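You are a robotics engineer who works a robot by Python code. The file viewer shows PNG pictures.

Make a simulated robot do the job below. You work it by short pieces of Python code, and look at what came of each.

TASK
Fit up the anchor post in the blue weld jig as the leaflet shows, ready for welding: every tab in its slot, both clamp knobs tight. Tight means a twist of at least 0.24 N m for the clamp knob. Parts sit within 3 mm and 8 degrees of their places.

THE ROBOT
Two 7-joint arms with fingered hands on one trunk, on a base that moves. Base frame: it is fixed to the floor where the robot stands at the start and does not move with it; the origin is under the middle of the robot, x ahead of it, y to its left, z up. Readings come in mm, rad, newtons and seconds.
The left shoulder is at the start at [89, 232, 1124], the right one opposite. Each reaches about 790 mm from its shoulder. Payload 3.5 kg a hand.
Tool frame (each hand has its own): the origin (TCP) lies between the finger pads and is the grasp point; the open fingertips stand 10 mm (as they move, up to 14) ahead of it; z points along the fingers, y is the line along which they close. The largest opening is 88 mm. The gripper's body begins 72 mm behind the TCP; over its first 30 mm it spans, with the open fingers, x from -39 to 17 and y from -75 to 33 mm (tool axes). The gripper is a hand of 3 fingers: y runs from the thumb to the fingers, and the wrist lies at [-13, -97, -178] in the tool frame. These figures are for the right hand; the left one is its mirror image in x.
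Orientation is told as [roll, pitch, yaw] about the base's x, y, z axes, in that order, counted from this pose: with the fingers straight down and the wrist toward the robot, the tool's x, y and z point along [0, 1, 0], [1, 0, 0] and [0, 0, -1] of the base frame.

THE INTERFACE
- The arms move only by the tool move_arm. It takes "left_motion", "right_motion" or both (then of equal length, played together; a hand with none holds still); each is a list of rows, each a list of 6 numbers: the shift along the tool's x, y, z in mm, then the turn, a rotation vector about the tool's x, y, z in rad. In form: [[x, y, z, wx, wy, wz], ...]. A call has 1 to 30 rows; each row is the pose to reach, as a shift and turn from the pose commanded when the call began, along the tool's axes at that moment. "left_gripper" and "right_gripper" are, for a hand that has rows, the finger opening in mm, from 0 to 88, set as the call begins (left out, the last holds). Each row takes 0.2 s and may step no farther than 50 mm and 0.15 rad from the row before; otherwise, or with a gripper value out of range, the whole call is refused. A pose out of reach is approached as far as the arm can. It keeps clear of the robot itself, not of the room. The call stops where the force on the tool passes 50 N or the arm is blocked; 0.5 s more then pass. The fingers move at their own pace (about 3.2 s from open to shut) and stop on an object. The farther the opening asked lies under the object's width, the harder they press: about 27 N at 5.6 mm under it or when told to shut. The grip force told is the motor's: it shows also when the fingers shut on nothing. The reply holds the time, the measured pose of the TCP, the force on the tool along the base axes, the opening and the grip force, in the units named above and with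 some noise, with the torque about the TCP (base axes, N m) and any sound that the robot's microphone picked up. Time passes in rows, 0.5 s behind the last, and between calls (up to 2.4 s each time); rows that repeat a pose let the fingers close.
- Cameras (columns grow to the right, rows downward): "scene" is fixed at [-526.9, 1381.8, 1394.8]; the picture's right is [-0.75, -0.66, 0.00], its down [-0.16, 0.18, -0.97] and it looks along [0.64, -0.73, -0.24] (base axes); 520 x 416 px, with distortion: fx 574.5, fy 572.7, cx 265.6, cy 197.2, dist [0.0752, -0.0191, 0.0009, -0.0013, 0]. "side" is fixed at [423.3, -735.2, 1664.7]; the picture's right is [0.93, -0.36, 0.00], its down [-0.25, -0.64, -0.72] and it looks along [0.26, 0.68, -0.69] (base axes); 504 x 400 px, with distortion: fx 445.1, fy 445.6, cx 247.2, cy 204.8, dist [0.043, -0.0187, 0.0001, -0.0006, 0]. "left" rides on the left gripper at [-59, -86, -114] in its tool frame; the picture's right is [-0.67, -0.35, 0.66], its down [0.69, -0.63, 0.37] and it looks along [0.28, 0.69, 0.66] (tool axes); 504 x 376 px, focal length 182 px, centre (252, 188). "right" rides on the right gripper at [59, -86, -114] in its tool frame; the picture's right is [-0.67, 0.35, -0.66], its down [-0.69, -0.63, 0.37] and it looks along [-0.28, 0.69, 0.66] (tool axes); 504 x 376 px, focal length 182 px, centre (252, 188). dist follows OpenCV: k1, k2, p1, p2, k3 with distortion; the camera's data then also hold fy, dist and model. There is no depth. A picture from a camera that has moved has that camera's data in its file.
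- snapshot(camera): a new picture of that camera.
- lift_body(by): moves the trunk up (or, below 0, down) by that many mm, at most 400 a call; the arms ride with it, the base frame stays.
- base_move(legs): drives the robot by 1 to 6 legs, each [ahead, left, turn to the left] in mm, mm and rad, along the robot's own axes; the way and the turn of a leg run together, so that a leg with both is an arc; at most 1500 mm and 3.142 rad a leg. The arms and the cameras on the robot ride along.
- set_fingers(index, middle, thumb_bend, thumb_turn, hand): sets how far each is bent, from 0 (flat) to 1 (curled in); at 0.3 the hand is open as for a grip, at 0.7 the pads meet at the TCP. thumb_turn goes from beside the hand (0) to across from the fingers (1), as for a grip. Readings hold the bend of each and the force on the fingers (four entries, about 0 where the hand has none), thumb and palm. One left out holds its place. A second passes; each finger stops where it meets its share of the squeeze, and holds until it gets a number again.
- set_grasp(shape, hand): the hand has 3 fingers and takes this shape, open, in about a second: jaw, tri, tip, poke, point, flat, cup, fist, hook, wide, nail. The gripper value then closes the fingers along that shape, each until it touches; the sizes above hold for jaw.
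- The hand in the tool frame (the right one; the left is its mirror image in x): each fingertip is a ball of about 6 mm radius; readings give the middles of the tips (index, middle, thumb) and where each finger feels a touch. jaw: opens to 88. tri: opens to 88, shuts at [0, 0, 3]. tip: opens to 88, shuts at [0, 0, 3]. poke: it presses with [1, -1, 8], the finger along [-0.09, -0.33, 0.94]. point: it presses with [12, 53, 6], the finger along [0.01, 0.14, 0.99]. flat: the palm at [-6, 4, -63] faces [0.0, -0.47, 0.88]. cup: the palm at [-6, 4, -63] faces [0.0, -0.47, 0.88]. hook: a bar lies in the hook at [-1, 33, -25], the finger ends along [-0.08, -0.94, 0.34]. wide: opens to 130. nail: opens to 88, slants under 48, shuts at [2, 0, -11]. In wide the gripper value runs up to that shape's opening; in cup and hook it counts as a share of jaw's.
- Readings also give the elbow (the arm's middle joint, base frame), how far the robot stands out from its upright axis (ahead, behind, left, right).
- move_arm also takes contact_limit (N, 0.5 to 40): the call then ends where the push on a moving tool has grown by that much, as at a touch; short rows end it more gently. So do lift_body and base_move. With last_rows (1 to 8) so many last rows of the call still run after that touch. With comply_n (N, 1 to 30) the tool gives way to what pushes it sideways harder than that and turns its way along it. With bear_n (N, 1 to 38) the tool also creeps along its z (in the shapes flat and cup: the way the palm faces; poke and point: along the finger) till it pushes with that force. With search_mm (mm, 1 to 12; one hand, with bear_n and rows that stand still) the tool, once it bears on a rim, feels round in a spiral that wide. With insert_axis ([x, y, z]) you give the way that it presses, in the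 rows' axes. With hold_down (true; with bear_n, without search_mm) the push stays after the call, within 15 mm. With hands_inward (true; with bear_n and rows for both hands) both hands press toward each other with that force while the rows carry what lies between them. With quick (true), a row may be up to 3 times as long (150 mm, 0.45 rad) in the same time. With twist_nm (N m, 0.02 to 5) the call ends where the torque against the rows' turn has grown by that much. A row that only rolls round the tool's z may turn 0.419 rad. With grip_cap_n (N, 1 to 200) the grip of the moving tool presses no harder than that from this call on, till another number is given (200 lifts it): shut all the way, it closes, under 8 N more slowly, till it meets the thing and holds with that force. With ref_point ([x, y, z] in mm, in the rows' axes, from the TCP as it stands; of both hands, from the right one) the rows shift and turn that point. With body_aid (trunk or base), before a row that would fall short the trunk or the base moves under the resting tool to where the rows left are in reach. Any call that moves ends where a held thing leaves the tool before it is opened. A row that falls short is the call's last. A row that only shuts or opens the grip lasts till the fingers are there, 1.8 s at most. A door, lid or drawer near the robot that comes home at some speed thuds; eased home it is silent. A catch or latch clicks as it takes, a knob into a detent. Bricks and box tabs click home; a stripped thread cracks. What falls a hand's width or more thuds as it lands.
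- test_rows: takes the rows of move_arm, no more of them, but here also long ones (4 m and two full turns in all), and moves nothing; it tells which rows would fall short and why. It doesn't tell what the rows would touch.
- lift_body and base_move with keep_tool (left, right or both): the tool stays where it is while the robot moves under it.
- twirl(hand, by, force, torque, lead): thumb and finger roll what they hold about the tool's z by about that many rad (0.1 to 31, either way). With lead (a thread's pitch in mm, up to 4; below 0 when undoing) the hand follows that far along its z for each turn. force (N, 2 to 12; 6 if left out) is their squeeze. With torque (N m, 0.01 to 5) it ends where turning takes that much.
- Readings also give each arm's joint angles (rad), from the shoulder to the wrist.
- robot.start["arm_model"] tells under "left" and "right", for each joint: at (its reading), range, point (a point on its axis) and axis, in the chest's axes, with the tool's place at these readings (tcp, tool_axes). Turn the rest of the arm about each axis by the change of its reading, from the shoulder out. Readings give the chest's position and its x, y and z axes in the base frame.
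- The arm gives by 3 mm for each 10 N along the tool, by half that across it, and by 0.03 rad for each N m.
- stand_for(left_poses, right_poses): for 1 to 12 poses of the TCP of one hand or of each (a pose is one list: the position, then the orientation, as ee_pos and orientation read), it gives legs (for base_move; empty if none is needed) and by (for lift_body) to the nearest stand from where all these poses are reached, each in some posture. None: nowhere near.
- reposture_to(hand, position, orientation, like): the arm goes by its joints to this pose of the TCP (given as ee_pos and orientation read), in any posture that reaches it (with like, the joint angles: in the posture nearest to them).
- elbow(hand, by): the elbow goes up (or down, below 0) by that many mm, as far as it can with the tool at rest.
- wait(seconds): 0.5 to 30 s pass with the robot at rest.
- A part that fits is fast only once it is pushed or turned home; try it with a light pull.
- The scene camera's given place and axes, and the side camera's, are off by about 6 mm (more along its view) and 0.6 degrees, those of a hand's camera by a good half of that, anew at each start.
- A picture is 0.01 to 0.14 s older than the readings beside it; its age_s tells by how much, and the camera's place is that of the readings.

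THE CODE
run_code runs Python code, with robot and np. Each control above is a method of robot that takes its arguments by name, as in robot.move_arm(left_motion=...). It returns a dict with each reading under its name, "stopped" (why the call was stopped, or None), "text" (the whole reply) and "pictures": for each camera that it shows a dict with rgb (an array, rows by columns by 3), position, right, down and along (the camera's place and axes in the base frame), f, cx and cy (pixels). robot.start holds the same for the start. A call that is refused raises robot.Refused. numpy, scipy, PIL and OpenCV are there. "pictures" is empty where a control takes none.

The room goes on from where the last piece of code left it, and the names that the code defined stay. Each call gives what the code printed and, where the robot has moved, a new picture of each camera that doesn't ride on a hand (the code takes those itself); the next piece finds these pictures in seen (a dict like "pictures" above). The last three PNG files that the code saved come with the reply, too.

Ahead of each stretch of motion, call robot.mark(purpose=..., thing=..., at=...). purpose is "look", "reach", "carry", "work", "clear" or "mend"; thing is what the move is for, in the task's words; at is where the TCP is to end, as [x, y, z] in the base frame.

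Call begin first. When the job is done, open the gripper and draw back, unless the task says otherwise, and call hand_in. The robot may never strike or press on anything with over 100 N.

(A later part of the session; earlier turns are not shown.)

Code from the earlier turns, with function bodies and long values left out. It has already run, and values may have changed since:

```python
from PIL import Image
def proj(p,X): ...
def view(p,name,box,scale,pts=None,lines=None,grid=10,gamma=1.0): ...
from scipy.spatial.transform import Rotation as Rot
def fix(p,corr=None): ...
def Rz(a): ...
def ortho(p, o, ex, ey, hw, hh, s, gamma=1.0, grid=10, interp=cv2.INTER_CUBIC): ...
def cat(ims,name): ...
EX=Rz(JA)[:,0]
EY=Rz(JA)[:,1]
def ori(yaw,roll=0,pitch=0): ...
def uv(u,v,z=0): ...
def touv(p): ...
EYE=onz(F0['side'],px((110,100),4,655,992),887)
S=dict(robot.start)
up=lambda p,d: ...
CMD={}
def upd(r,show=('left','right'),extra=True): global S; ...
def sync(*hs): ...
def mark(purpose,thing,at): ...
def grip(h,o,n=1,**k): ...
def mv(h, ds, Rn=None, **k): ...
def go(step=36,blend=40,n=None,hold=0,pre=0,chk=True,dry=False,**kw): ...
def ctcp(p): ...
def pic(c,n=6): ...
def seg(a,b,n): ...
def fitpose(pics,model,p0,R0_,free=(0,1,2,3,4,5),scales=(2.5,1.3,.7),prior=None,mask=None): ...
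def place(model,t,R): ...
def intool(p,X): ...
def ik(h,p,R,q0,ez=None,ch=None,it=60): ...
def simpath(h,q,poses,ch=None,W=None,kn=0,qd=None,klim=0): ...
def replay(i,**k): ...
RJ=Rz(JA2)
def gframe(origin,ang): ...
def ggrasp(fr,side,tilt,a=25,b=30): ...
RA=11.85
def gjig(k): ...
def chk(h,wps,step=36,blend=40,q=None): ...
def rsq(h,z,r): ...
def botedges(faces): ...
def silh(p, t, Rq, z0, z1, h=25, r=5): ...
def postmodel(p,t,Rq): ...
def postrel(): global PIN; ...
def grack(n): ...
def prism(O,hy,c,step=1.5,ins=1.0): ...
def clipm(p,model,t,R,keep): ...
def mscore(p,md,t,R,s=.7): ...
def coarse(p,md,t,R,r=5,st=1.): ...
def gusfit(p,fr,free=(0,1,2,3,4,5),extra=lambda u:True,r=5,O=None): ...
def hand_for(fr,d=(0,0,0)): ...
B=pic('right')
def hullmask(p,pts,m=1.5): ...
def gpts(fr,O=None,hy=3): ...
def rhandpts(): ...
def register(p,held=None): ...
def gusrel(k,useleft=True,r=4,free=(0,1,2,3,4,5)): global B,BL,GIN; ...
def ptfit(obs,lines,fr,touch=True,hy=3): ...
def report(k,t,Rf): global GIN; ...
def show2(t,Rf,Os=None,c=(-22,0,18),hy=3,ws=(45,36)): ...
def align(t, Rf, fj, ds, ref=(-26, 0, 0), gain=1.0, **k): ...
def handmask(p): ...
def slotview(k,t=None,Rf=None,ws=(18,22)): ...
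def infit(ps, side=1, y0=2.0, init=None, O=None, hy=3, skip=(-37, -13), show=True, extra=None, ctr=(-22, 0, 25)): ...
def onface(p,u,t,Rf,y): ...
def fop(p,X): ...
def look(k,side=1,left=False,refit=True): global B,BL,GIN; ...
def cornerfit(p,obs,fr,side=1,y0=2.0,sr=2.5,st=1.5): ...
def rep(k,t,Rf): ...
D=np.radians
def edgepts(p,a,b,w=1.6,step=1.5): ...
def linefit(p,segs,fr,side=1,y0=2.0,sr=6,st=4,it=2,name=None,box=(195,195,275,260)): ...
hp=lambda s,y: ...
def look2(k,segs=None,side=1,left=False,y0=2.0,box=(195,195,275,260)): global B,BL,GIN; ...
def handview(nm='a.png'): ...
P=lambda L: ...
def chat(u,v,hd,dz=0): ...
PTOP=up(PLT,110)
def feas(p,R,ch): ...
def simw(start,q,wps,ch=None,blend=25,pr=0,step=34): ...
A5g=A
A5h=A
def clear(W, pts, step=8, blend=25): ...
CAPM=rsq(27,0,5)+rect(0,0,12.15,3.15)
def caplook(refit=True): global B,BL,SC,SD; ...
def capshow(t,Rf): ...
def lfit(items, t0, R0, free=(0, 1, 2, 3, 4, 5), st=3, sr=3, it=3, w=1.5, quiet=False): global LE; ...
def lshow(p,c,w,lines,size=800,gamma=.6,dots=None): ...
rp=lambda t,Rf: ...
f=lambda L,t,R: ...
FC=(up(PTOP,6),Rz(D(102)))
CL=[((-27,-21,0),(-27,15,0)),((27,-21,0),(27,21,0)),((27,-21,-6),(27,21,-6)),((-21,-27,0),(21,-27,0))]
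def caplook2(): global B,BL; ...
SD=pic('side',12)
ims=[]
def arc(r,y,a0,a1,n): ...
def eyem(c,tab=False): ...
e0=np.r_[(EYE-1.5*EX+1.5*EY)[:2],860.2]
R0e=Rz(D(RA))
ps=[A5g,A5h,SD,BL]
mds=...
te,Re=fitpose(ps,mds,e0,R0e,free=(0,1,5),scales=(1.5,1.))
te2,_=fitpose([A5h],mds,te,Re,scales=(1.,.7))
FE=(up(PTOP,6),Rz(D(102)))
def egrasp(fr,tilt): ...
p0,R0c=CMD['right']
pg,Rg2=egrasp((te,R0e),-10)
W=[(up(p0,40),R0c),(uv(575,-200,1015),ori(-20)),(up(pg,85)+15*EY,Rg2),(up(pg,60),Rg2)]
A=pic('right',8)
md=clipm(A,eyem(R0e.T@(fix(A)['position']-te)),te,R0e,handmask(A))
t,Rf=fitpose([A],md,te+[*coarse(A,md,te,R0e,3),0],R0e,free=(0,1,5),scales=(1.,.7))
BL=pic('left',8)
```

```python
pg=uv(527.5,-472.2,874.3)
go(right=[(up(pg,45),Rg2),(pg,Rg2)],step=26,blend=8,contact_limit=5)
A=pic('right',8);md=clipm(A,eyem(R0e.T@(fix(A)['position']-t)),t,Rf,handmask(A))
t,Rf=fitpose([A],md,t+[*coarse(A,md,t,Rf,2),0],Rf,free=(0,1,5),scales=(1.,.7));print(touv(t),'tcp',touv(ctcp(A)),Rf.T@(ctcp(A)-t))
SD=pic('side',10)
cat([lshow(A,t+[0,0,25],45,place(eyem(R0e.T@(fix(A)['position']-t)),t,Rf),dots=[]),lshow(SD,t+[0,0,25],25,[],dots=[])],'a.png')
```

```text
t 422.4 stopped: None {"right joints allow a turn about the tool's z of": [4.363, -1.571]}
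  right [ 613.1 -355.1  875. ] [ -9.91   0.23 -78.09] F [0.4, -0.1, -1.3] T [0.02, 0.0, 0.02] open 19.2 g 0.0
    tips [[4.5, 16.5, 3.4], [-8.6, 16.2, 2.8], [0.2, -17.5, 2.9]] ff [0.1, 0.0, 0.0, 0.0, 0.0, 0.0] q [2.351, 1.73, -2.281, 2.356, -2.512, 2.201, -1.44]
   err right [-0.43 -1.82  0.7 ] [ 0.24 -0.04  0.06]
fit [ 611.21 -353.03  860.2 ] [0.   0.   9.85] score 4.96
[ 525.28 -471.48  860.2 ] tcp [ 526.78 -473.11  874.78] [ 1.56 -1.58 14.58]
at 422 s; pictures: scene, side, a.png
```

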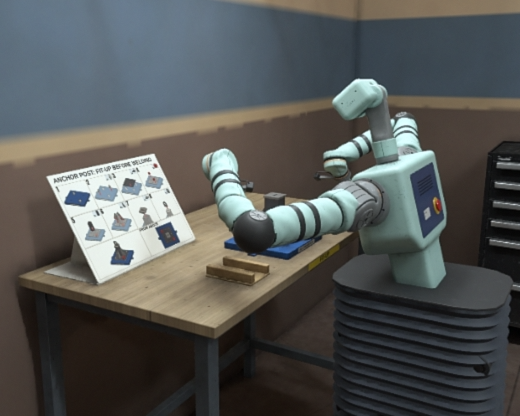

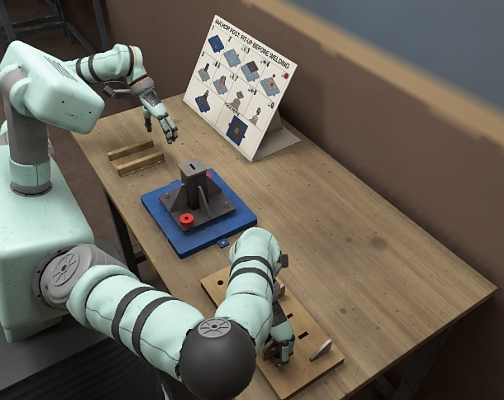

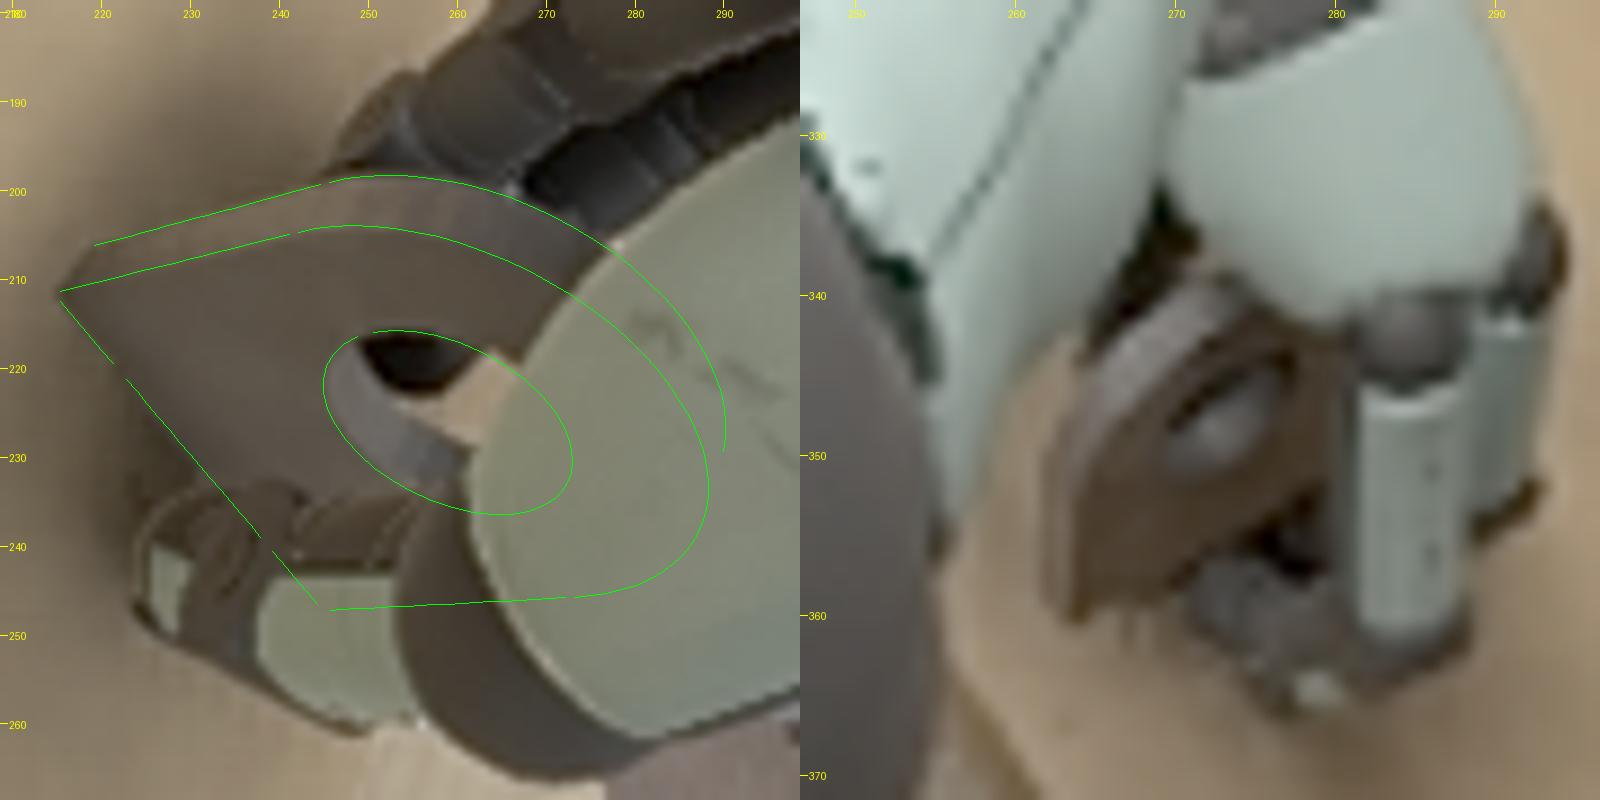

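```python
GIN=(intool(A,t),A['R'].T@R0e)
grip('right',0,grip_cap_n=18);sync('right')
assert S['right_grasp_force']>10 and min(S['right_finger forces'][:2])>2
pj,Rj=hand_for(FE,(0,0,18));p0,R0c=CMD['right']
mark('carry','eye',hand_for(FE)[0])
W=[(up(p0,38),R0c),(uv(575,-200,1025),Rz(D(-28))@Rj),(up(pj,20)-25*EY,Rj),(pj,Rj)]
go(right=W,step=30,blend=20)
B=pic('right',8);BL=pic('left',8);SC=pic('scene',10);SD=pic('side',10)
t,Rf=ctcp(B)+B['R']@GIN[0],B['R']@GIN[1]
ims=[lshow(p,t+[0,0,12],w,place(eyem(Rf.T@(fix(p)['position']-t),1),t,Rf)+place(CAPM,*FC),size=s,dots=[]) for p,w,s in((B,50,760),(BL,36,760),(SC,20,400))];cat(ims,'a.png')
ims=[lshow(p,t+[0,0,12],w,[],size=s,dots=[]) for p,w,s in((B,50,760),(BL,36,760),(SC,20,400))];cat(ims,'b.png')
```

```text
t 424.1 stopped: None {'left_mean force': [0.0, 0.0, 0.38], 'right_mean force': [-0.05, -0.59, 0.18], 'right_touch': [[11.1, 0.6, 2.9], [-8.2, 2.9, 3.0], [0.8, -3.8, 2.1]], "right joints allow a turn about the tool's z of": [4.363, -1.571]}
  right [ 613.3 -356.1  873.8] [-10.03   0.29 -78.15] F [-2.1, -1.6, 0.2] T [-0.05, 0.05, -0.08] open 1.9 g 18.2
    tips [[11.0, 4.6, 3.1], [-8.4, 6.2, 2.7], [0.5, -8.6, 2.4]] ff [13.8, 6.1, 0.0, 0.0, 18.2, 0.1] q [2.353, 1.73, -2.283, 2.354, -2.512, 2.201, -1.442]
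t 428.6 stopped: None {'right_touch': [[6.5, 3.1, 3.0], [-7.7, 2.5, 2.9], [0.6, -3.5, 2.6]], "right joints allow a turn about the tool's z of": [1.396, -1.047]}
  right [ 589.1   93.1 1027.5] [-10.26   0.34  11.97] F [0.3, 1.2, -1.1] T [-0.01, 0.02, -0.01] open 2.0 g 18.6
    tips [[5.1, 5.7, 2.9], [-9.1, 4.9, 3.3], [1.8, -6.4, 1.5]] ff [11.1, 5.5, 0.0, 0.0, 16.6, 0.0] q [2.539, 0.628, -1.569, 1.915, -2.093, 1.852, -2.014]
   err right [0.32 0.89 1.32] [-0.36  0.04 -0.08]
at 429 s; pictures: scene, side, a.png, b.png
```

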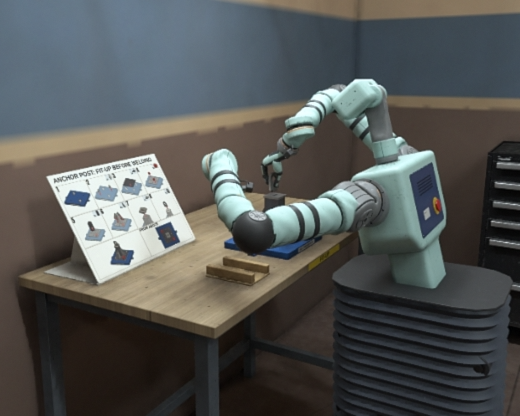

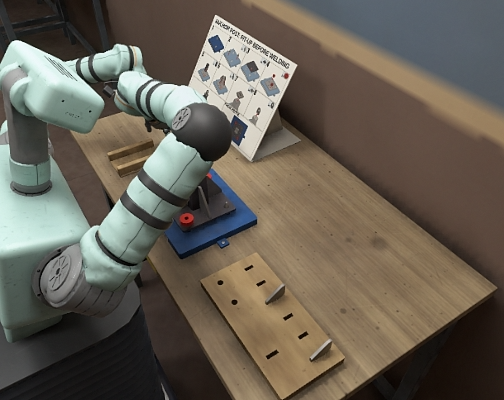

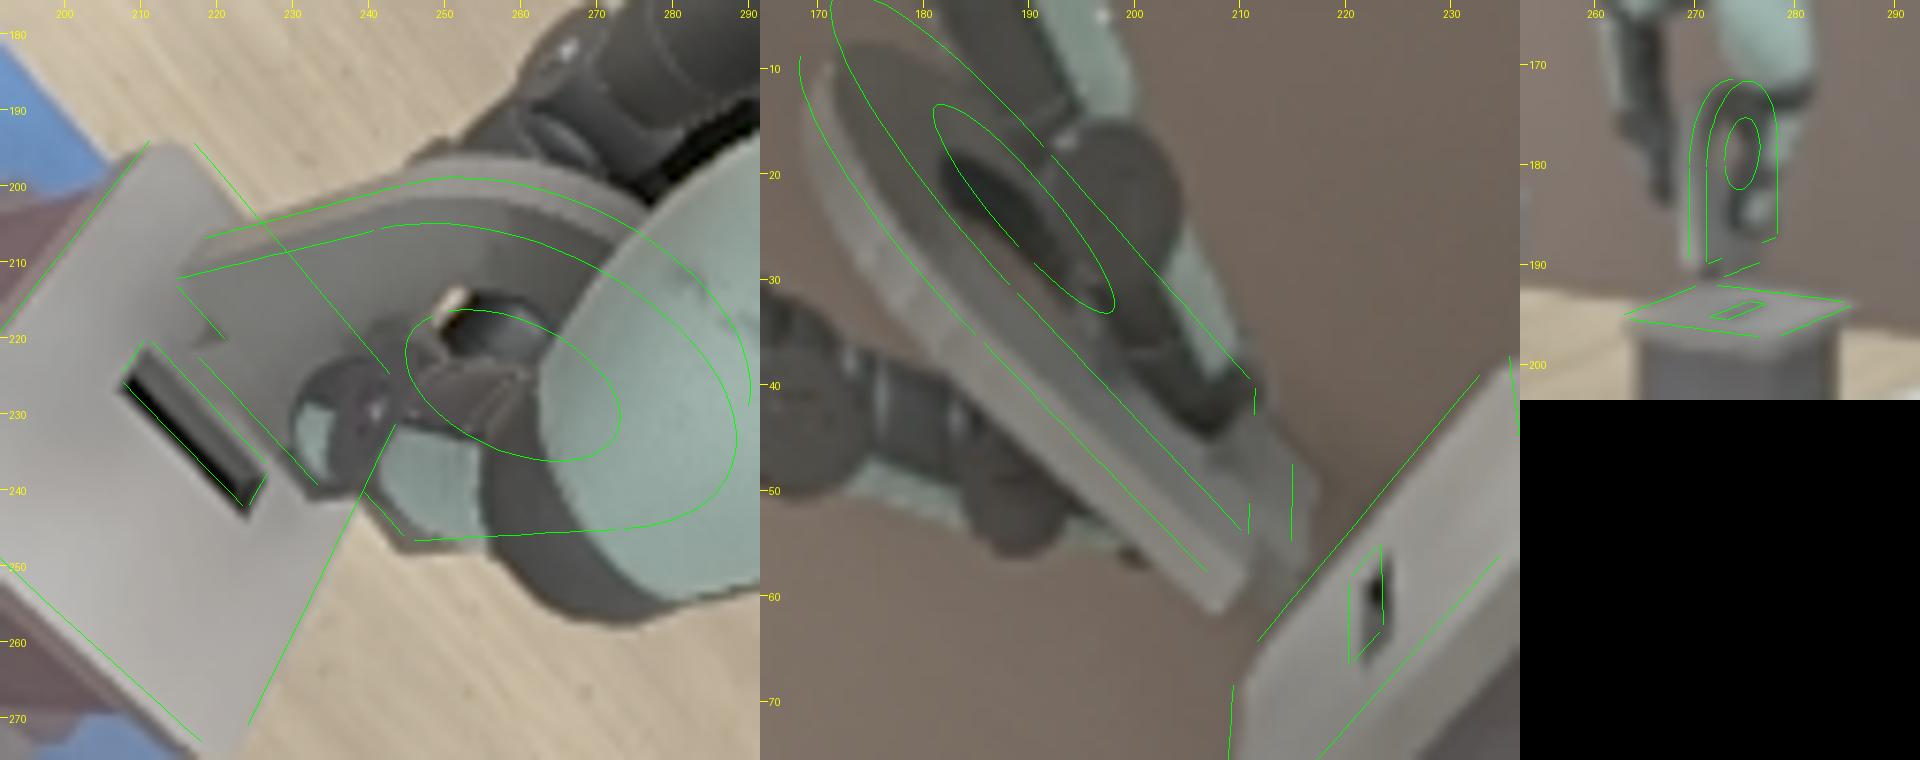

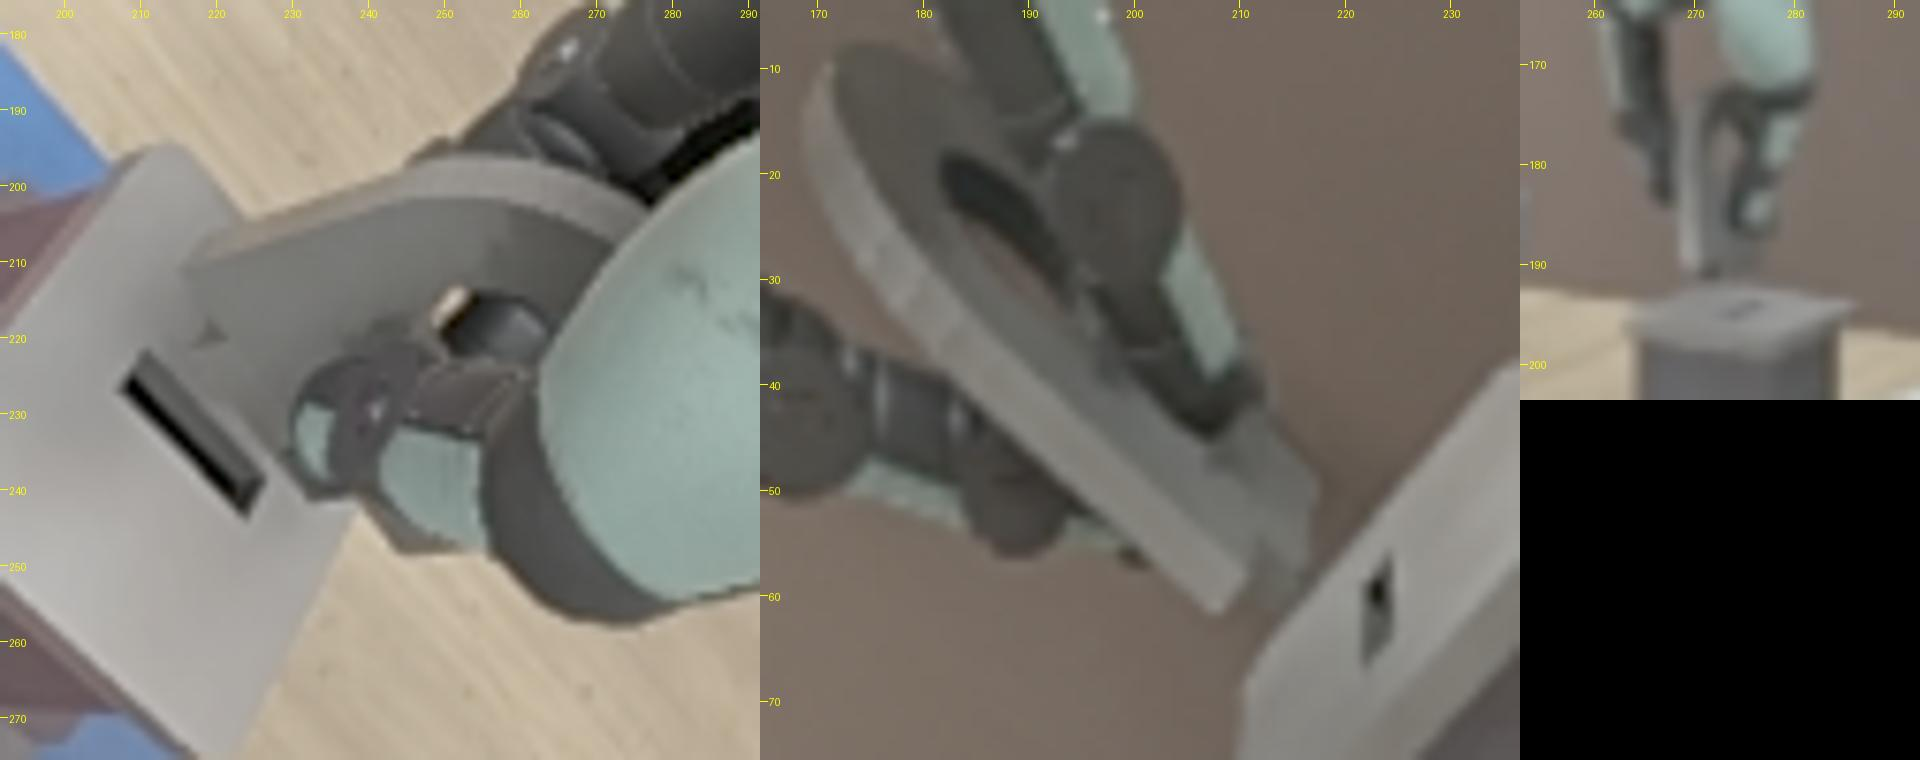

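```python
CB2=[((27,-21,0),(27,21,0)),((-21,27,0),(21,27,0)),((-27,8,0),(-27,21,0)),((17,-27,0),(22,-27,0))]
SLOTB=[((-11,3.15,0),(11,3.15,0)),((-11,-3.15,0),(11,-3.15,0)),((12.15,-2,0),(12.15,2,0)),((-12.15,-2,0),(-12.15,2,0))]
def regcap(slot=True):
    tb,_=lfit([(B,CB2+(SLOTB if slot else []))],*FC,free=(0,1,2) if slot else (0,1),w=1.5,st=2);B['position']=B['position']-(tb-FC[0]);le=LE
    tl,_=lfit([(BL,(CL if slot else CL[1:])+[((0,27,0),(21,27,0))])],*FC,free=(0,2),w=1.5);BL['position']=BL['position']-(tl-FC[0]);return le+LE
le=regcap()
obs=[(B,(22,3,0),(215.3,211)),(B,(-22,3,0),(243.8,248.3)),(B,(12,3,-6),(216,221.8)),(B,(-12,3,-6),(232,241.3)),(BL,(22,3,0),(210.7,58.2)),(BL,(22,-3,0),(207.7,61.8)),(BL,(12,3,-6),(216.3,57.5)),(BL,(-12,3,-6),(217.2,49))]
lines=[(B,(22,-3,0),(22,-3,30),(240,198.5)),(BL,(22,-3,0),(22,-3,30),(185,41)),(BL,(22,3,0),(22,3,30),(190,39))]
t,Rf=ptfit(obs,lines,(ctcp(B)+B['R']@GIN[0],B['R']@GIN[1]),touch=False)
def re_(t,Rf): print('tab tip rel. slot (u,v,z)',RJ.T@(t+Rf@[0,0,-6]-FC[0]),'turn',np.degrees(RJ.T@Rot.from_matrix(Rf@FC[1].T).as_rotvec()),'tcp in eye',Rf.T@(ctcp(B)-t))
re_(t,Rf)
ch=lambda r,y,a0,a1:[tuple(map(tuple,arc(r,y,a,a+15,2))) for a in range(a0,a1,15)]
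EB=[((22,-3,1),(22,-3,29)),((22,3,1),(22,3,29)),((-22,3,1),(-22,3,10)),((-21,3,0),(-14,3,0)),((14,3,0),(21,3,0)),((-11,3,-6),(11,3,-6)),((-12,3,-5),(-12,3,-1))]+ch(22,-3,0,45)+ch(22,3,0,45)
EL=[((22,-3,1),(22,-3,29)),((22,3,1),(22,3,29)),((22,-2,0),(22,2,0)),((-11,3,-6),(8,3,-6))]+ch(22,-3,0,75)+ch(22,3,0,75)
t,Rf=lfit([(B,EB),(BL,EL)],t,Rf,w=1.3);re_(t,Rf);le+=LE
cat([lshow(B,t+[0,0,5],48,f(EB,t,Rf)+f(CB2+SLOTB,*FC),dots=le,size=900),lshow(BL,t+[0,0,10],40,f(EL,t,Rf)+f(CL+SLOTB,*FC),dots=le,size=900)],'a.png')
```

```text
x [-1.6  -0.36  0.8 ] res [(30, 0.01), (31, -0.06), (10, 0.08), (4, -0.17), (15, 0.1), (15, 0.09), (3, -0.1), (3, 0.04)]
x [-0.27 -1.57] res [(18, -0.27), (23, 0.04), (23, 0.15), (7, 0.19), (5, -0.1)]
res [-1.8 -0.3 -0.5  0.1  0.8 -0.9  0.5  0.1  0.4 -0.7  0.8  0.3 -1.2  0.4 -0.7 -0.5 -1.2  1.  -0.3]
tab tip rel. slot (u,v,z) [ 1.45  1.71 12.23] turn [ 0.49  5.07 -4.35] tcp in eye [ 1.24 -0.93 14.95]
x [ 0.06 -0.45 -0.2  -0.82 -1.04 -0.61] res [(19, -0.1), (18, 0.03), (6, 0.17), (5, 0.34), (6, -0.12), (11, -0.18), (3, 0.04), (4, -0.14), (6, -0.09), (6, -0.19), (5, 0.07), (6, 0.17), (6, 0.11), (20, -0.23), (20, 0.06), (3, -0.51), (5, -0.34), (5, -0.27), (5, -0.11), (5, -0.05), (4, -0.07), (3, -0.23), (5, 0.19), (5, 0.25), (5, 0.19), (4, 0.18), (3, 0.0)]
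tab tip rel. slot (u,v,z) [ 1.5   1.16 12.03] turn [-0.46  4.18 -4.99] tcp in eye [ 1.47 -1.14 15.15]
at 429 s; pictures: a.png
```

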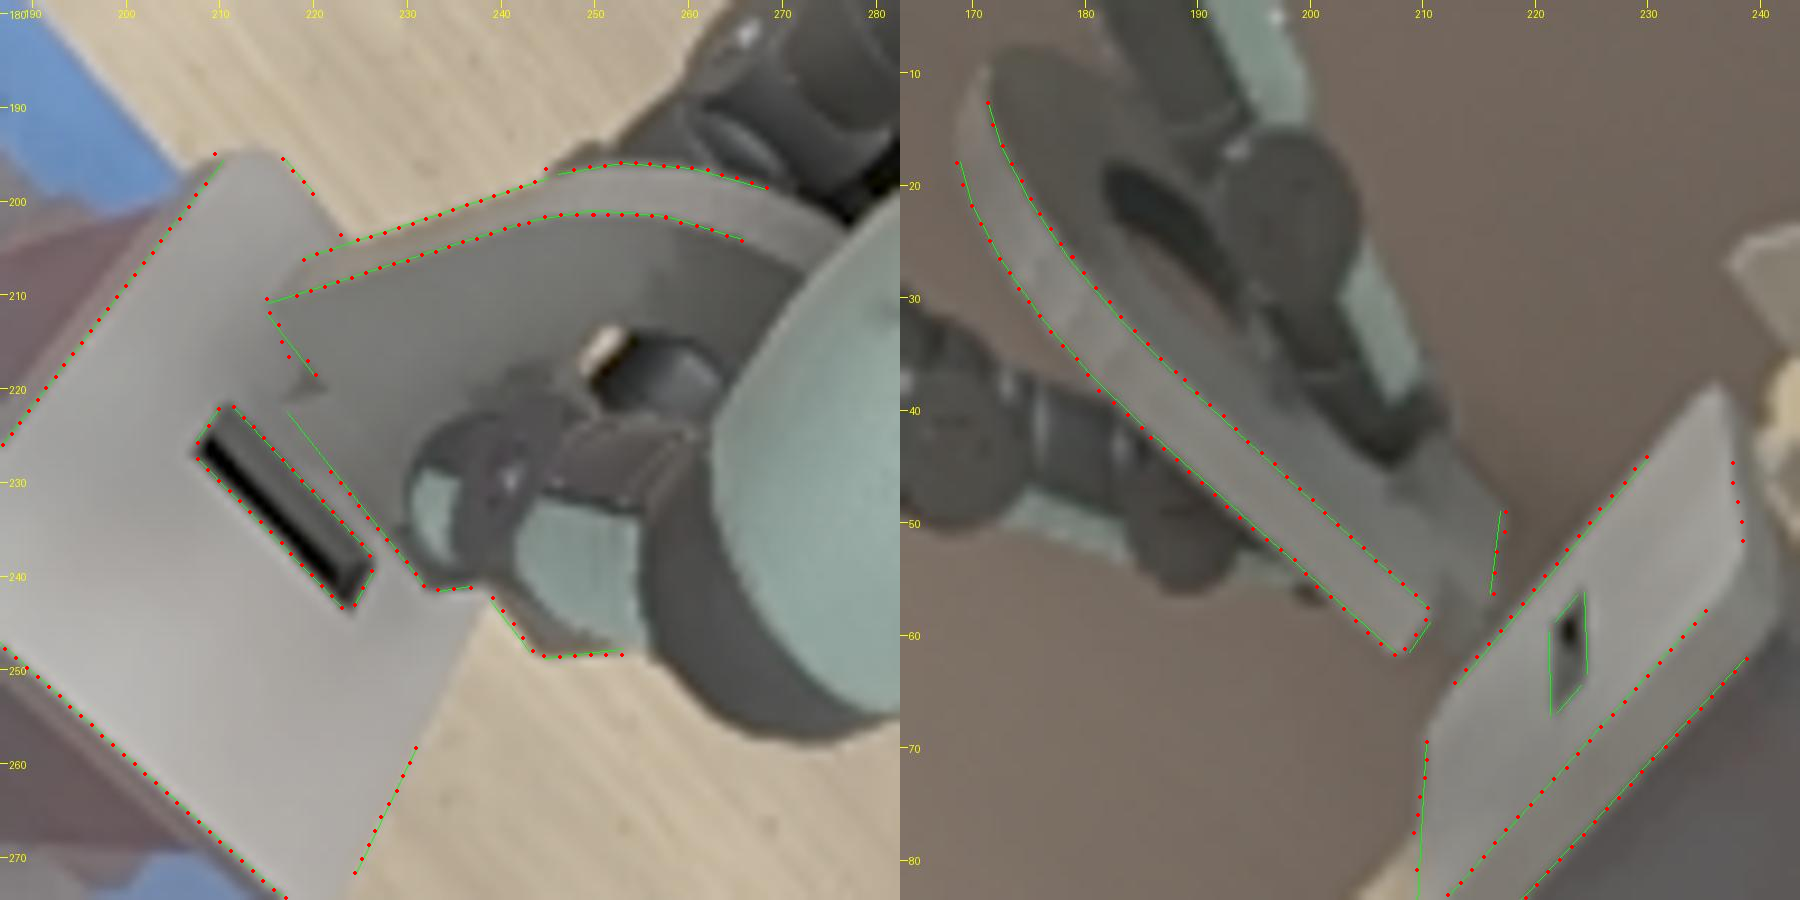

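```python
GIN=(intool(B,t),B['R'].T@Rf)
align(t,Rf,FC,[(0,0,6+7),(0,0,6+2.5)],ref=(0,0,-6),contact_limit=3)
def eyelook():
    global B,BL
    pb=B['position']-B['_p0'] if '_p0' in B else 0
    B=pic('right',8);BLn=pic('left',8);BLn.update({k:BL[k] for k in('position','right','down','along')});BL=BLn
    t,Rf=ctcp(B)+B['R']@GIN[0],B['R']@GIN[1]
    tb,_=lfit([(B,CB2[:2]+[((-27,12,0),(-27,21,0)),((18,-27,0),(22,-27,0))])],FC[0]+[-1.2,-.3,.6],FC[1],free=(0,1,2),w=1.5,st=1.5);B['position']=B['position']-(tb-FC[0]);le=LE
    tl,_=lfit([(BL,CL[1:]+[((5,27,0),(21,27,0))])],*FC,free=(0,2),w=1.3);BL['position']=BL['position']-(tl-FC[0]);le+=LE
    t,Rf=ctcp(B)+B['R']@GIN[0],B['R']@GIN[1];re_(t,Rf);hi=(t-FC[0])[2]>6.5
    t,Rf=lfit([(B,EB if hi else EB[:5]+EB[7:]),(BL,EL if hi else EL[:3]+EL[4:])],t,Rf,w=1.3);re_(t,Rf);le+=LE
    cat([lshow(B,t+[0,0,5],48,f(EB,t,Rf)+f(CB2+SLOTB,*FC),dots=le,size=650),lshow(B,FC[0],20,[],dots=[],size=600),lshow(BL,t+[0,0,10],40,f(EL,t,Rf)+f(CL+SLOTB,*FC),dots=le,size=650)],'a.png');return t,Rf
t,Rf=eyelook()
```

```text
t 430.1 stopped: None {'right_touch': [[9.3, -0.1, 1.7], [-9.4, 3.7, 4.2], [-0.3, -3.9, 2.0]], "right joints allow a turn about the tool's z of": [1.745, -1.047]}
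  right [ 587.9   92.2 1017.6] [-9.85 -3.78 17.07] F [0.0, -0.4, -0.4] T [0.01, -0.01, -0.01] open 1.5 g 18.3
    tips [[10.2, 2.5, 1.8], [-9.0, 7.0, 4.0], [-1.3, -7.8, 2.2]] ff [9.4, 8.2, 0.0, 0.1, 17.6, 0.0] q [2.529, 0.651, -1.571, 2.023, -2.178, 1.794, -1.95]
x [ 0.77  0.39 -0.22] res [(20, 0.05), (34, -0.01), (7, 0.07), (3, 0.17)]
x [0.03 0.03] res [(23, -0.02), (23, 0.04), (8, 0.17), (4, -0.13)]
tab tip rel. slot (u,v,z) [ 0.23 -0.02  2.27] turn [0.11 0.08 0.12] tcp in eye [ 1.47 -1.14 15.15]
x [-0.09  0.75 -2.14  0.16 -0.14 -2.11] res [(6, -0.28), (18, 0.18), (2, -0.6), (1, 1.73), (4, 0.76), (5, -0.14), (3, -0.33), (3, 0.27), (2, 0.69), (2, -0.31), (5, -0.4), (2, -0.92), (2, -0.77), (11, 0.27), (17, -0.0), None, (4, -0.28), (3, 0.17), None, None, (1, 1.15), (3, 0.39), (5, -0.65), (2, -0.03), (3, 0.43), (2, 0.53), (2, 0.89)]
tab tip rel. slot (u,v,z) [0.32 0.75 0.13] turn [ 0.24 -0.09 -1.99] tcp in eye [ 0.79 -1.09 17.29]
at 430 s; pictures: scene, side, a.png
```

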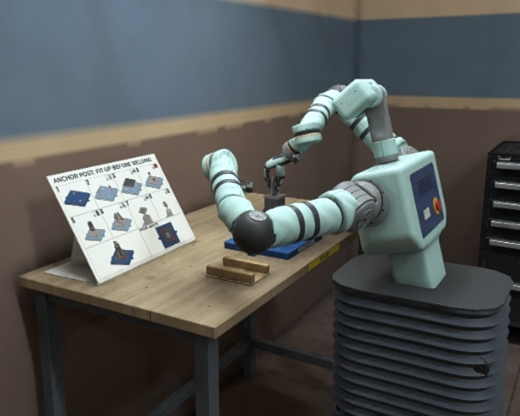

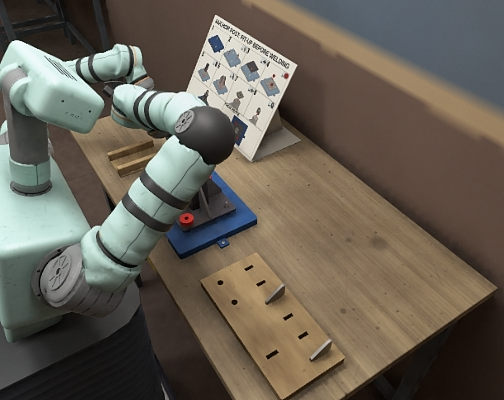

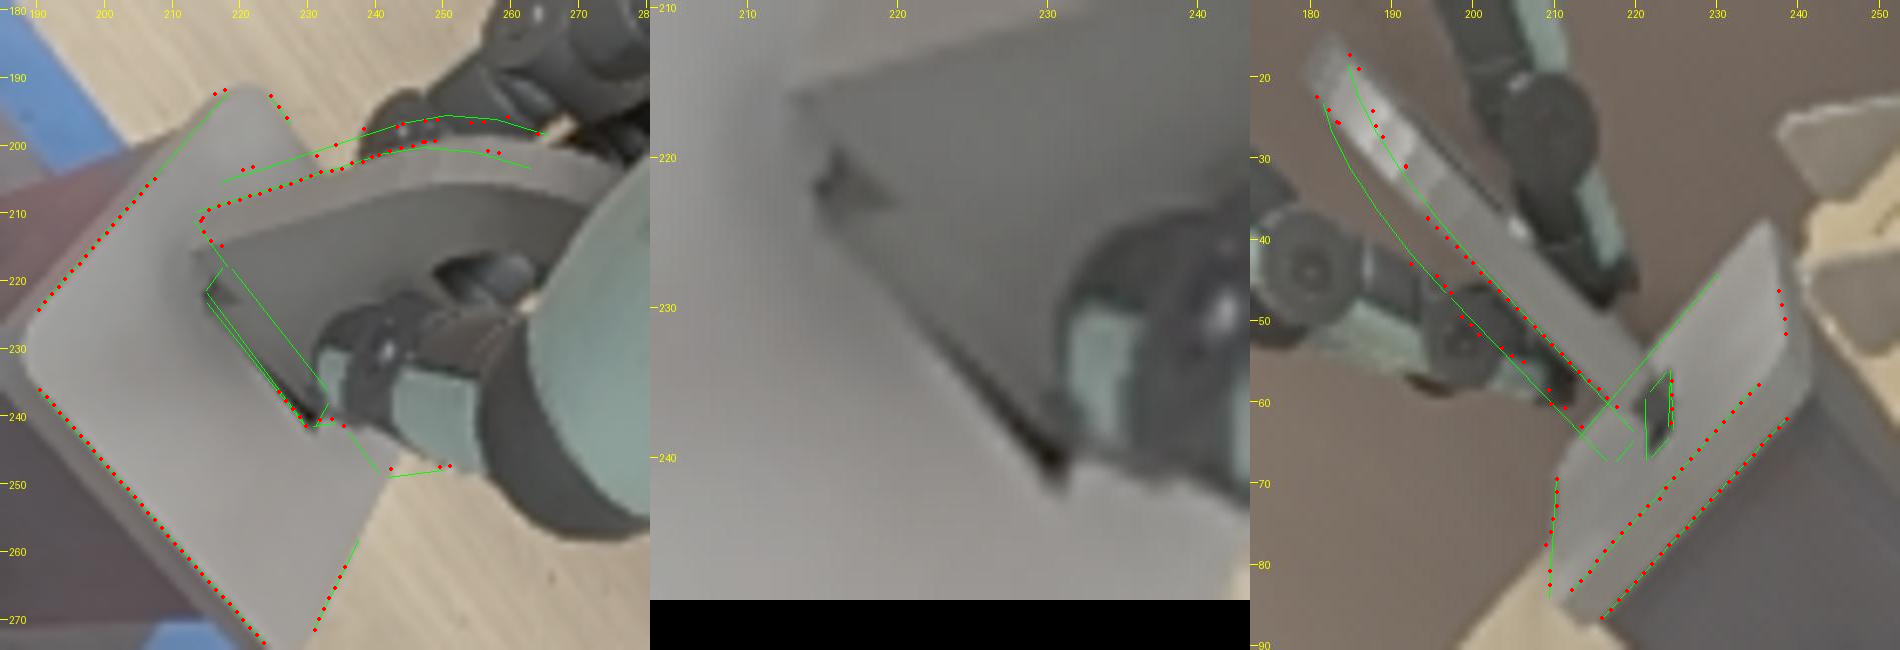

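```python
ims=[]
for i in range(4):
    r=robot.snapshot(camera='right');p=r['pictures']['right'];print(r.get('t'),r.get('right_fingertips'),r.get('right_finger forces'))
    ims.append(Image.fromarray(p['rgb']).crop((200,180,280,260)).resize((480,480),Image.BICUBIC))
cat(ims,'b.png')
cat([lshow(B,t+[0,0,5],36,[],dots=[],size=900),lshow(BL,t+[0,0,12],34,[],dots=[],size=900)],'a.png')
print({k:S[k] for k in S if k.startswith('right') and 'R' not in k})
```

```text
None None None
None None None
None None None
None None None
{'right_ee_pos': array([ 587.9,   92.2, 1017.6]), 'right_orientation': [-0.172, -0.066, 0.298], 'right_force': [0.0, -0.4, -0.4], 'right_torque': [0.01, -0.01, -0.01], 'right_opening': 1.5, 'right_grasp_force': 18.3, 'right_shape': 'jaw', 'right_bend': [0.71, 0.68, 0.68, 1.0], 'right_finger forces': [9.4, 8.2, 0.0, 0.1, 17.6, 0.0], 'right_fingertips': [[10.2, 2.5, 1.8], [-9.0, 7.0, 4.0], [-1.3, -7.8, 2.2]], 'right_touch': [[9.3, -0.1, 1.7], [-9.4, 3.7, 4.2], [-0.3, -3.9, 2.0]], 'right_joint angles': [2.529, 0.651, -1.571, 2.023, -2.178, 1.794, -1.95], 'right_elbow': [554.8, -189.8, 1273.4], "right joints allow a turn about the tool's z of": [1.745, -1.047]}
at 430 s; pictures: b.png, a.png
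```

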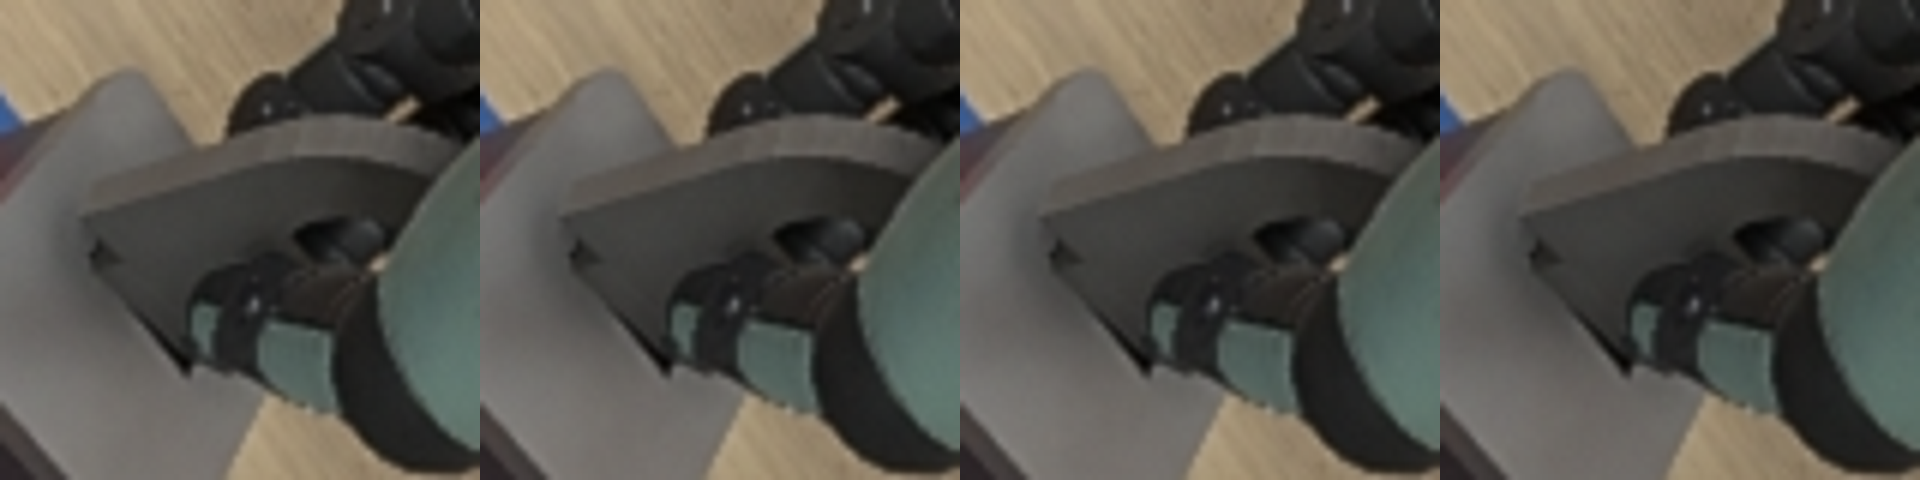

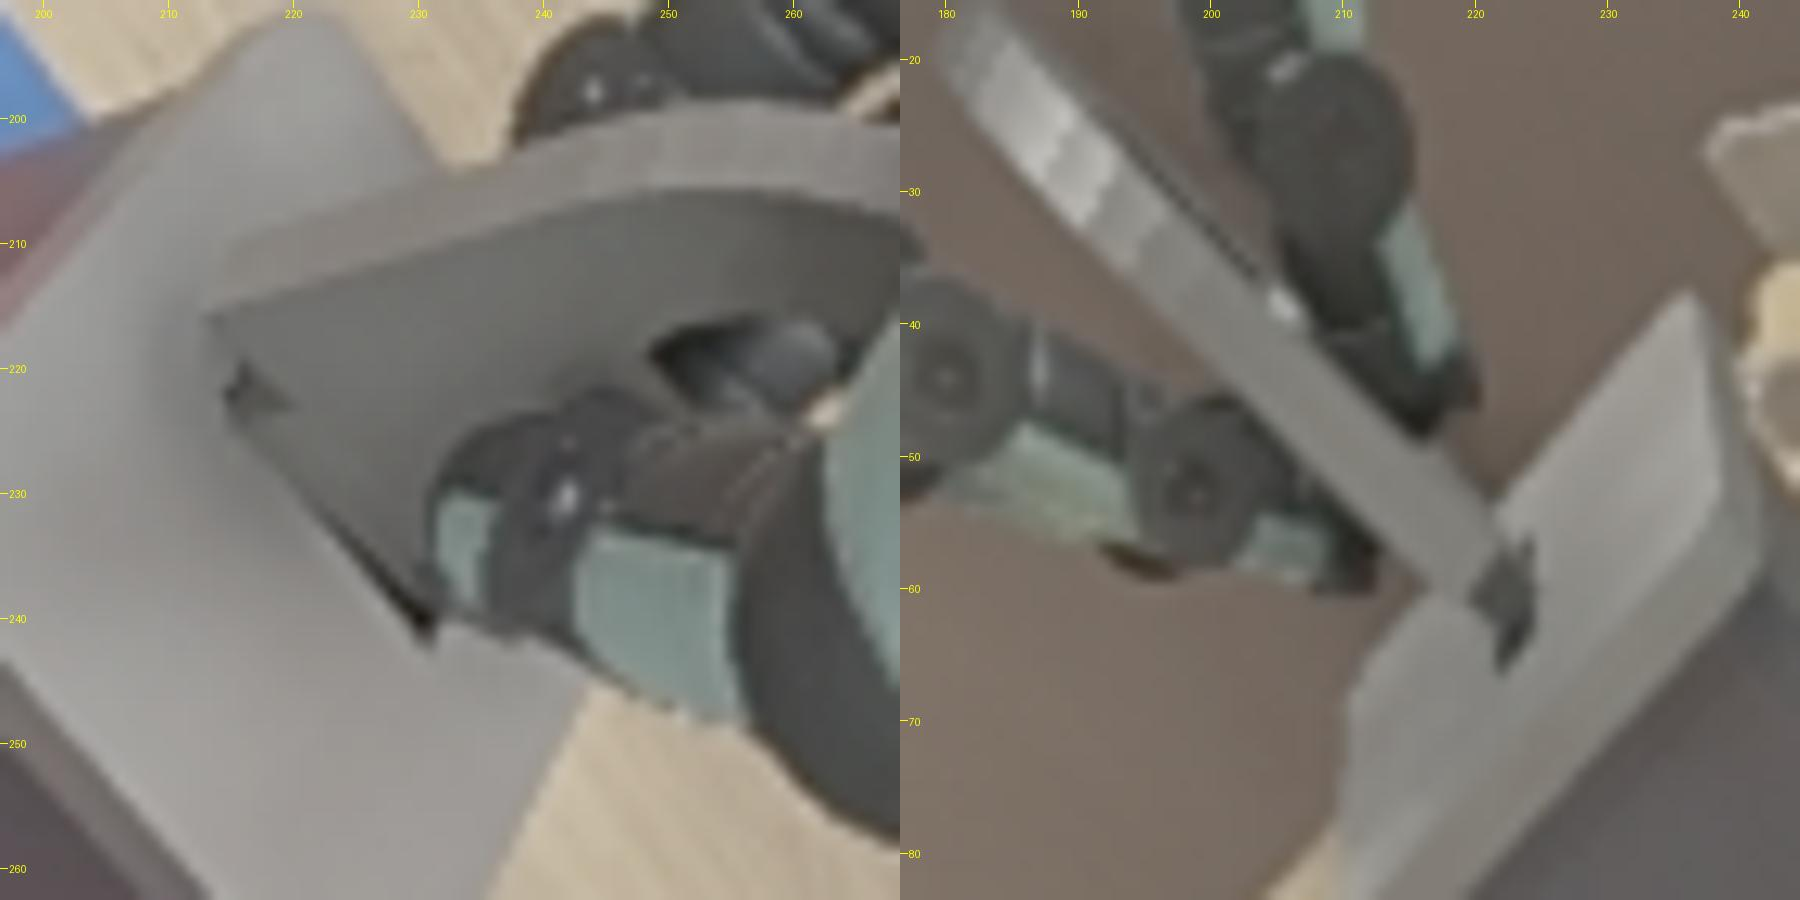

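```python
obs=[(B,(22,3,0),(213,216)),(B,(12,3,0),(220.2,223)),(B,(12,3,-6),(215,224.3)),(B,(-12,3,-6),(231.8,239.5)),(BL,(22,3,0),(221.8,57.5))]
lines=[(B,(22,-3,0),(22,-3,30),(235,203.5)),(B,(22,3,0),(22,3,30),(235,208.8)),(BL,(22,-3,0),(22,-3,30),(200,43.3)),(BL,(22,-3,0),(22,-3,30),(215,58.3)),(BL,(22,3,0),(22,3,30),(205,41.3))]
t,Rf=ptfit(obs,lines,(ctcp(B)+B['R']@GIN[0],Rz(D(12))@B['R']@GIN[1]),touch=False);re_(t,Rf)
GIN=(intool(B,t),B['R'].T@Rf)
upd(robot.wait(seconds=.5),show=['right']);sync('right')
EB=[((22,-3,1),(22,-3,29)),((22,3,1),(22,3,29)),((22,-2,0),(22,2,0)),((18,3,0),(21,3,0)),((14,3,0),(18,3,0)),((-11,3,-6),(11,3,-6)),((12,3,-5),(12,3,-1))]+ch(22,-3,0,45)+ch(22,3,0,45)
t,Rf=eyelook()
```

```text
res [-1.4 -0.8  0.3 -0.  -0.3  0.1  0.8  0.3 -0.5 -0.2  0.2 -0.9  1.1  0.3 -0.7]
tab tip rel. slot (u,v,z) [-0.82  1.33  2.2 ] turn [ 3.43  3.75 13.15] tcp in eye [ 0.99 -0.95 15.3 ]
t 430.6 stopped: None {'left_mean force': [0.26, -0.28, 0.54], 'right_mean force': [0.17, -0.05, -0.58], 'right_touch': [[4.2, 0.8, 1.9], [-8.6, 3.6, 2.9], [-2.4, -4.3, 2.3]]}
  right [ 587.9   92.2 1017.6] [-9.85 -3.78 17.07] F [0.3, -0.6, -0.8] T [-0.01, 0.04, -0.03] open 1.4 g 18.1
    tips [[4.5, 4.2, 3.2], [-8.8, 8.1, 4.0], [-2.7, -7.3, 1.5]] ff [9.2, 7.0, 0.0, 0.1, 16.4, 0.1] q [2.529, 0.651, -1.571, 2.023, -2.178, 1.794, -1.951]
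x [ 0.54  0.54 -0.02] res [(23, 0.05), (34, -0.01), (7, 0.05), (3, 0.13)]
x [ 0.04 -0.04] res [(23, -0.05), (23, 0.05), (8, 0.15), (4, -0.1)]
tab tip rel. slot (u,v,z) [-0.63  1.14  2.  ] turn [ 3.43  3.75 13.15] tcp in eye [ 0.99 -0.95 15.3 ]
x [-2.57  3.02 -0.65  5.21  4.47  4.74] res [(10, -0.37), (8, -0.51), (1, -1.22), None, (1, -0.14), (6, 0.21), (1, 0.86), (5, 0.36), (6, 0.32), (6, -0.49), (3, 0.75), (6, 0.39), (6, -0.31), (20, -0.14), (20, 0.28), (3, 0.38), None, (5, -0.26), (4, -0.37), (4, -0.3), (3, -0.08), (2, 0.14), (5, 0.04), (5, 0.0), (4, 0.13), (3, 0.21), (2, 0.37)]
tab tip rel. slot (u,v,z) [-2.91  5.2   1.45] turn [ 9.67  6.48 17.98] tcp in eye [-1.1  -1.16 16.53]
at 431 s; pictures: scene, side, a.png
```

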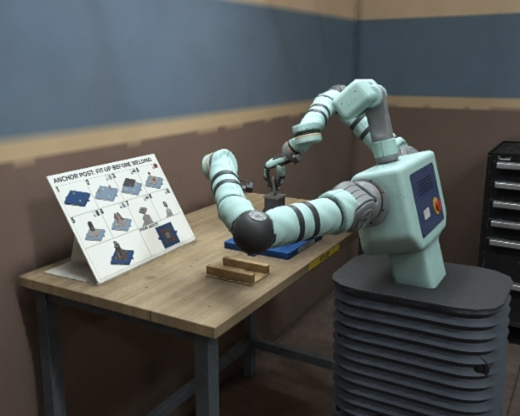

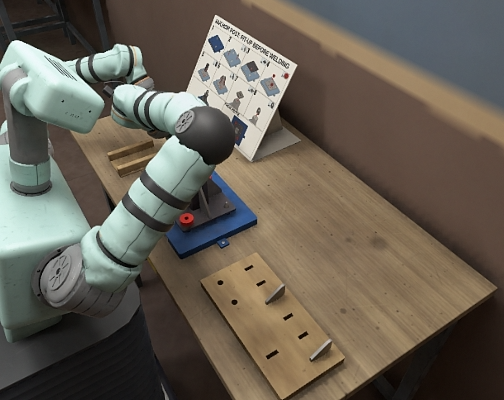

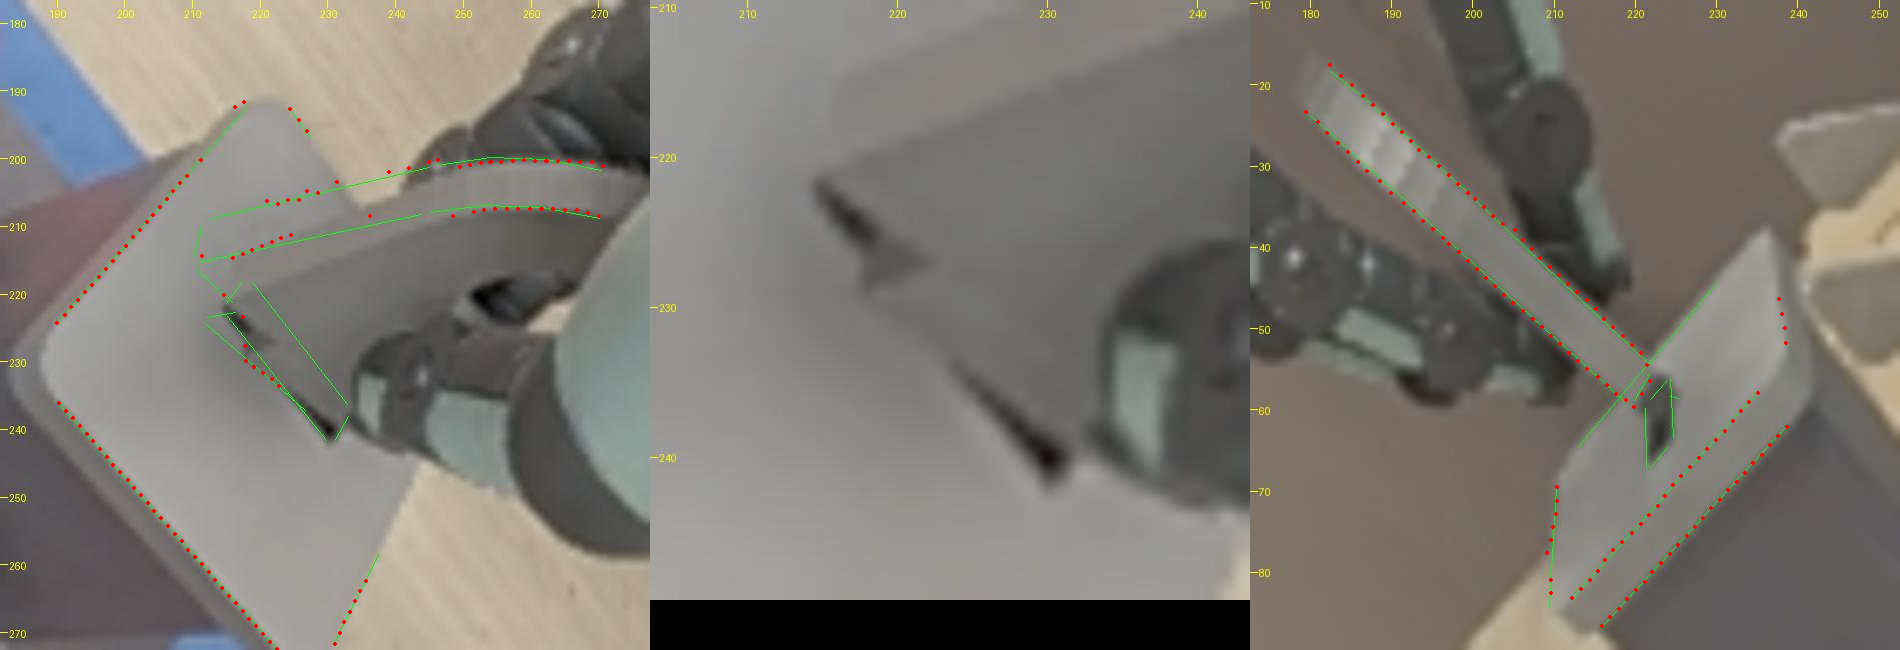

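```python
mark('mend','eye',S['right_ee_pos'])
mv('right',[[0,0,.5],[0,0,1]],grip_cap_n=9)
B=pic('right',8);BLn=pic('left',8);BLn.update({k:BL[k] for k in('position','right','down','along')});BL=BLn
cat([lshow(B,FC[0]+[0,0,13],36,[],dots=[],size=900),lshow(BL,FC[0]+[0,0,22],34,[],dots=[],size=900)],'a.png')
```

```text
t 431.5 stopped: None {'right_touch': [[5.1, 2.8, 2.9], [-8.2, 1.6, 3.1], [1.4, -3.3, 3.0]], "right joints allow a turn about the tool's z of": [1.745, -1.047]}
  right [ 587.4   92.3 1018.1] [-9.85 -3.78 17.07] F [-0.2, 0.1, -0.3] T [-0.01, -0.01, 0.0] open 1.6 g 9.3
    tips [[3.6, 7.3, 3.1], [-9.3, 5.5, 3.6], [1.5, -8.6, 1.6]] ff [6.1, 2.7, 0.0, 0.0, 8.7, 0.0] q [2.531, 0.651, -1.571, 2.018, -2.176, 1.794, -1.955]
at 432 s; pictures: scene, side, a.png
```

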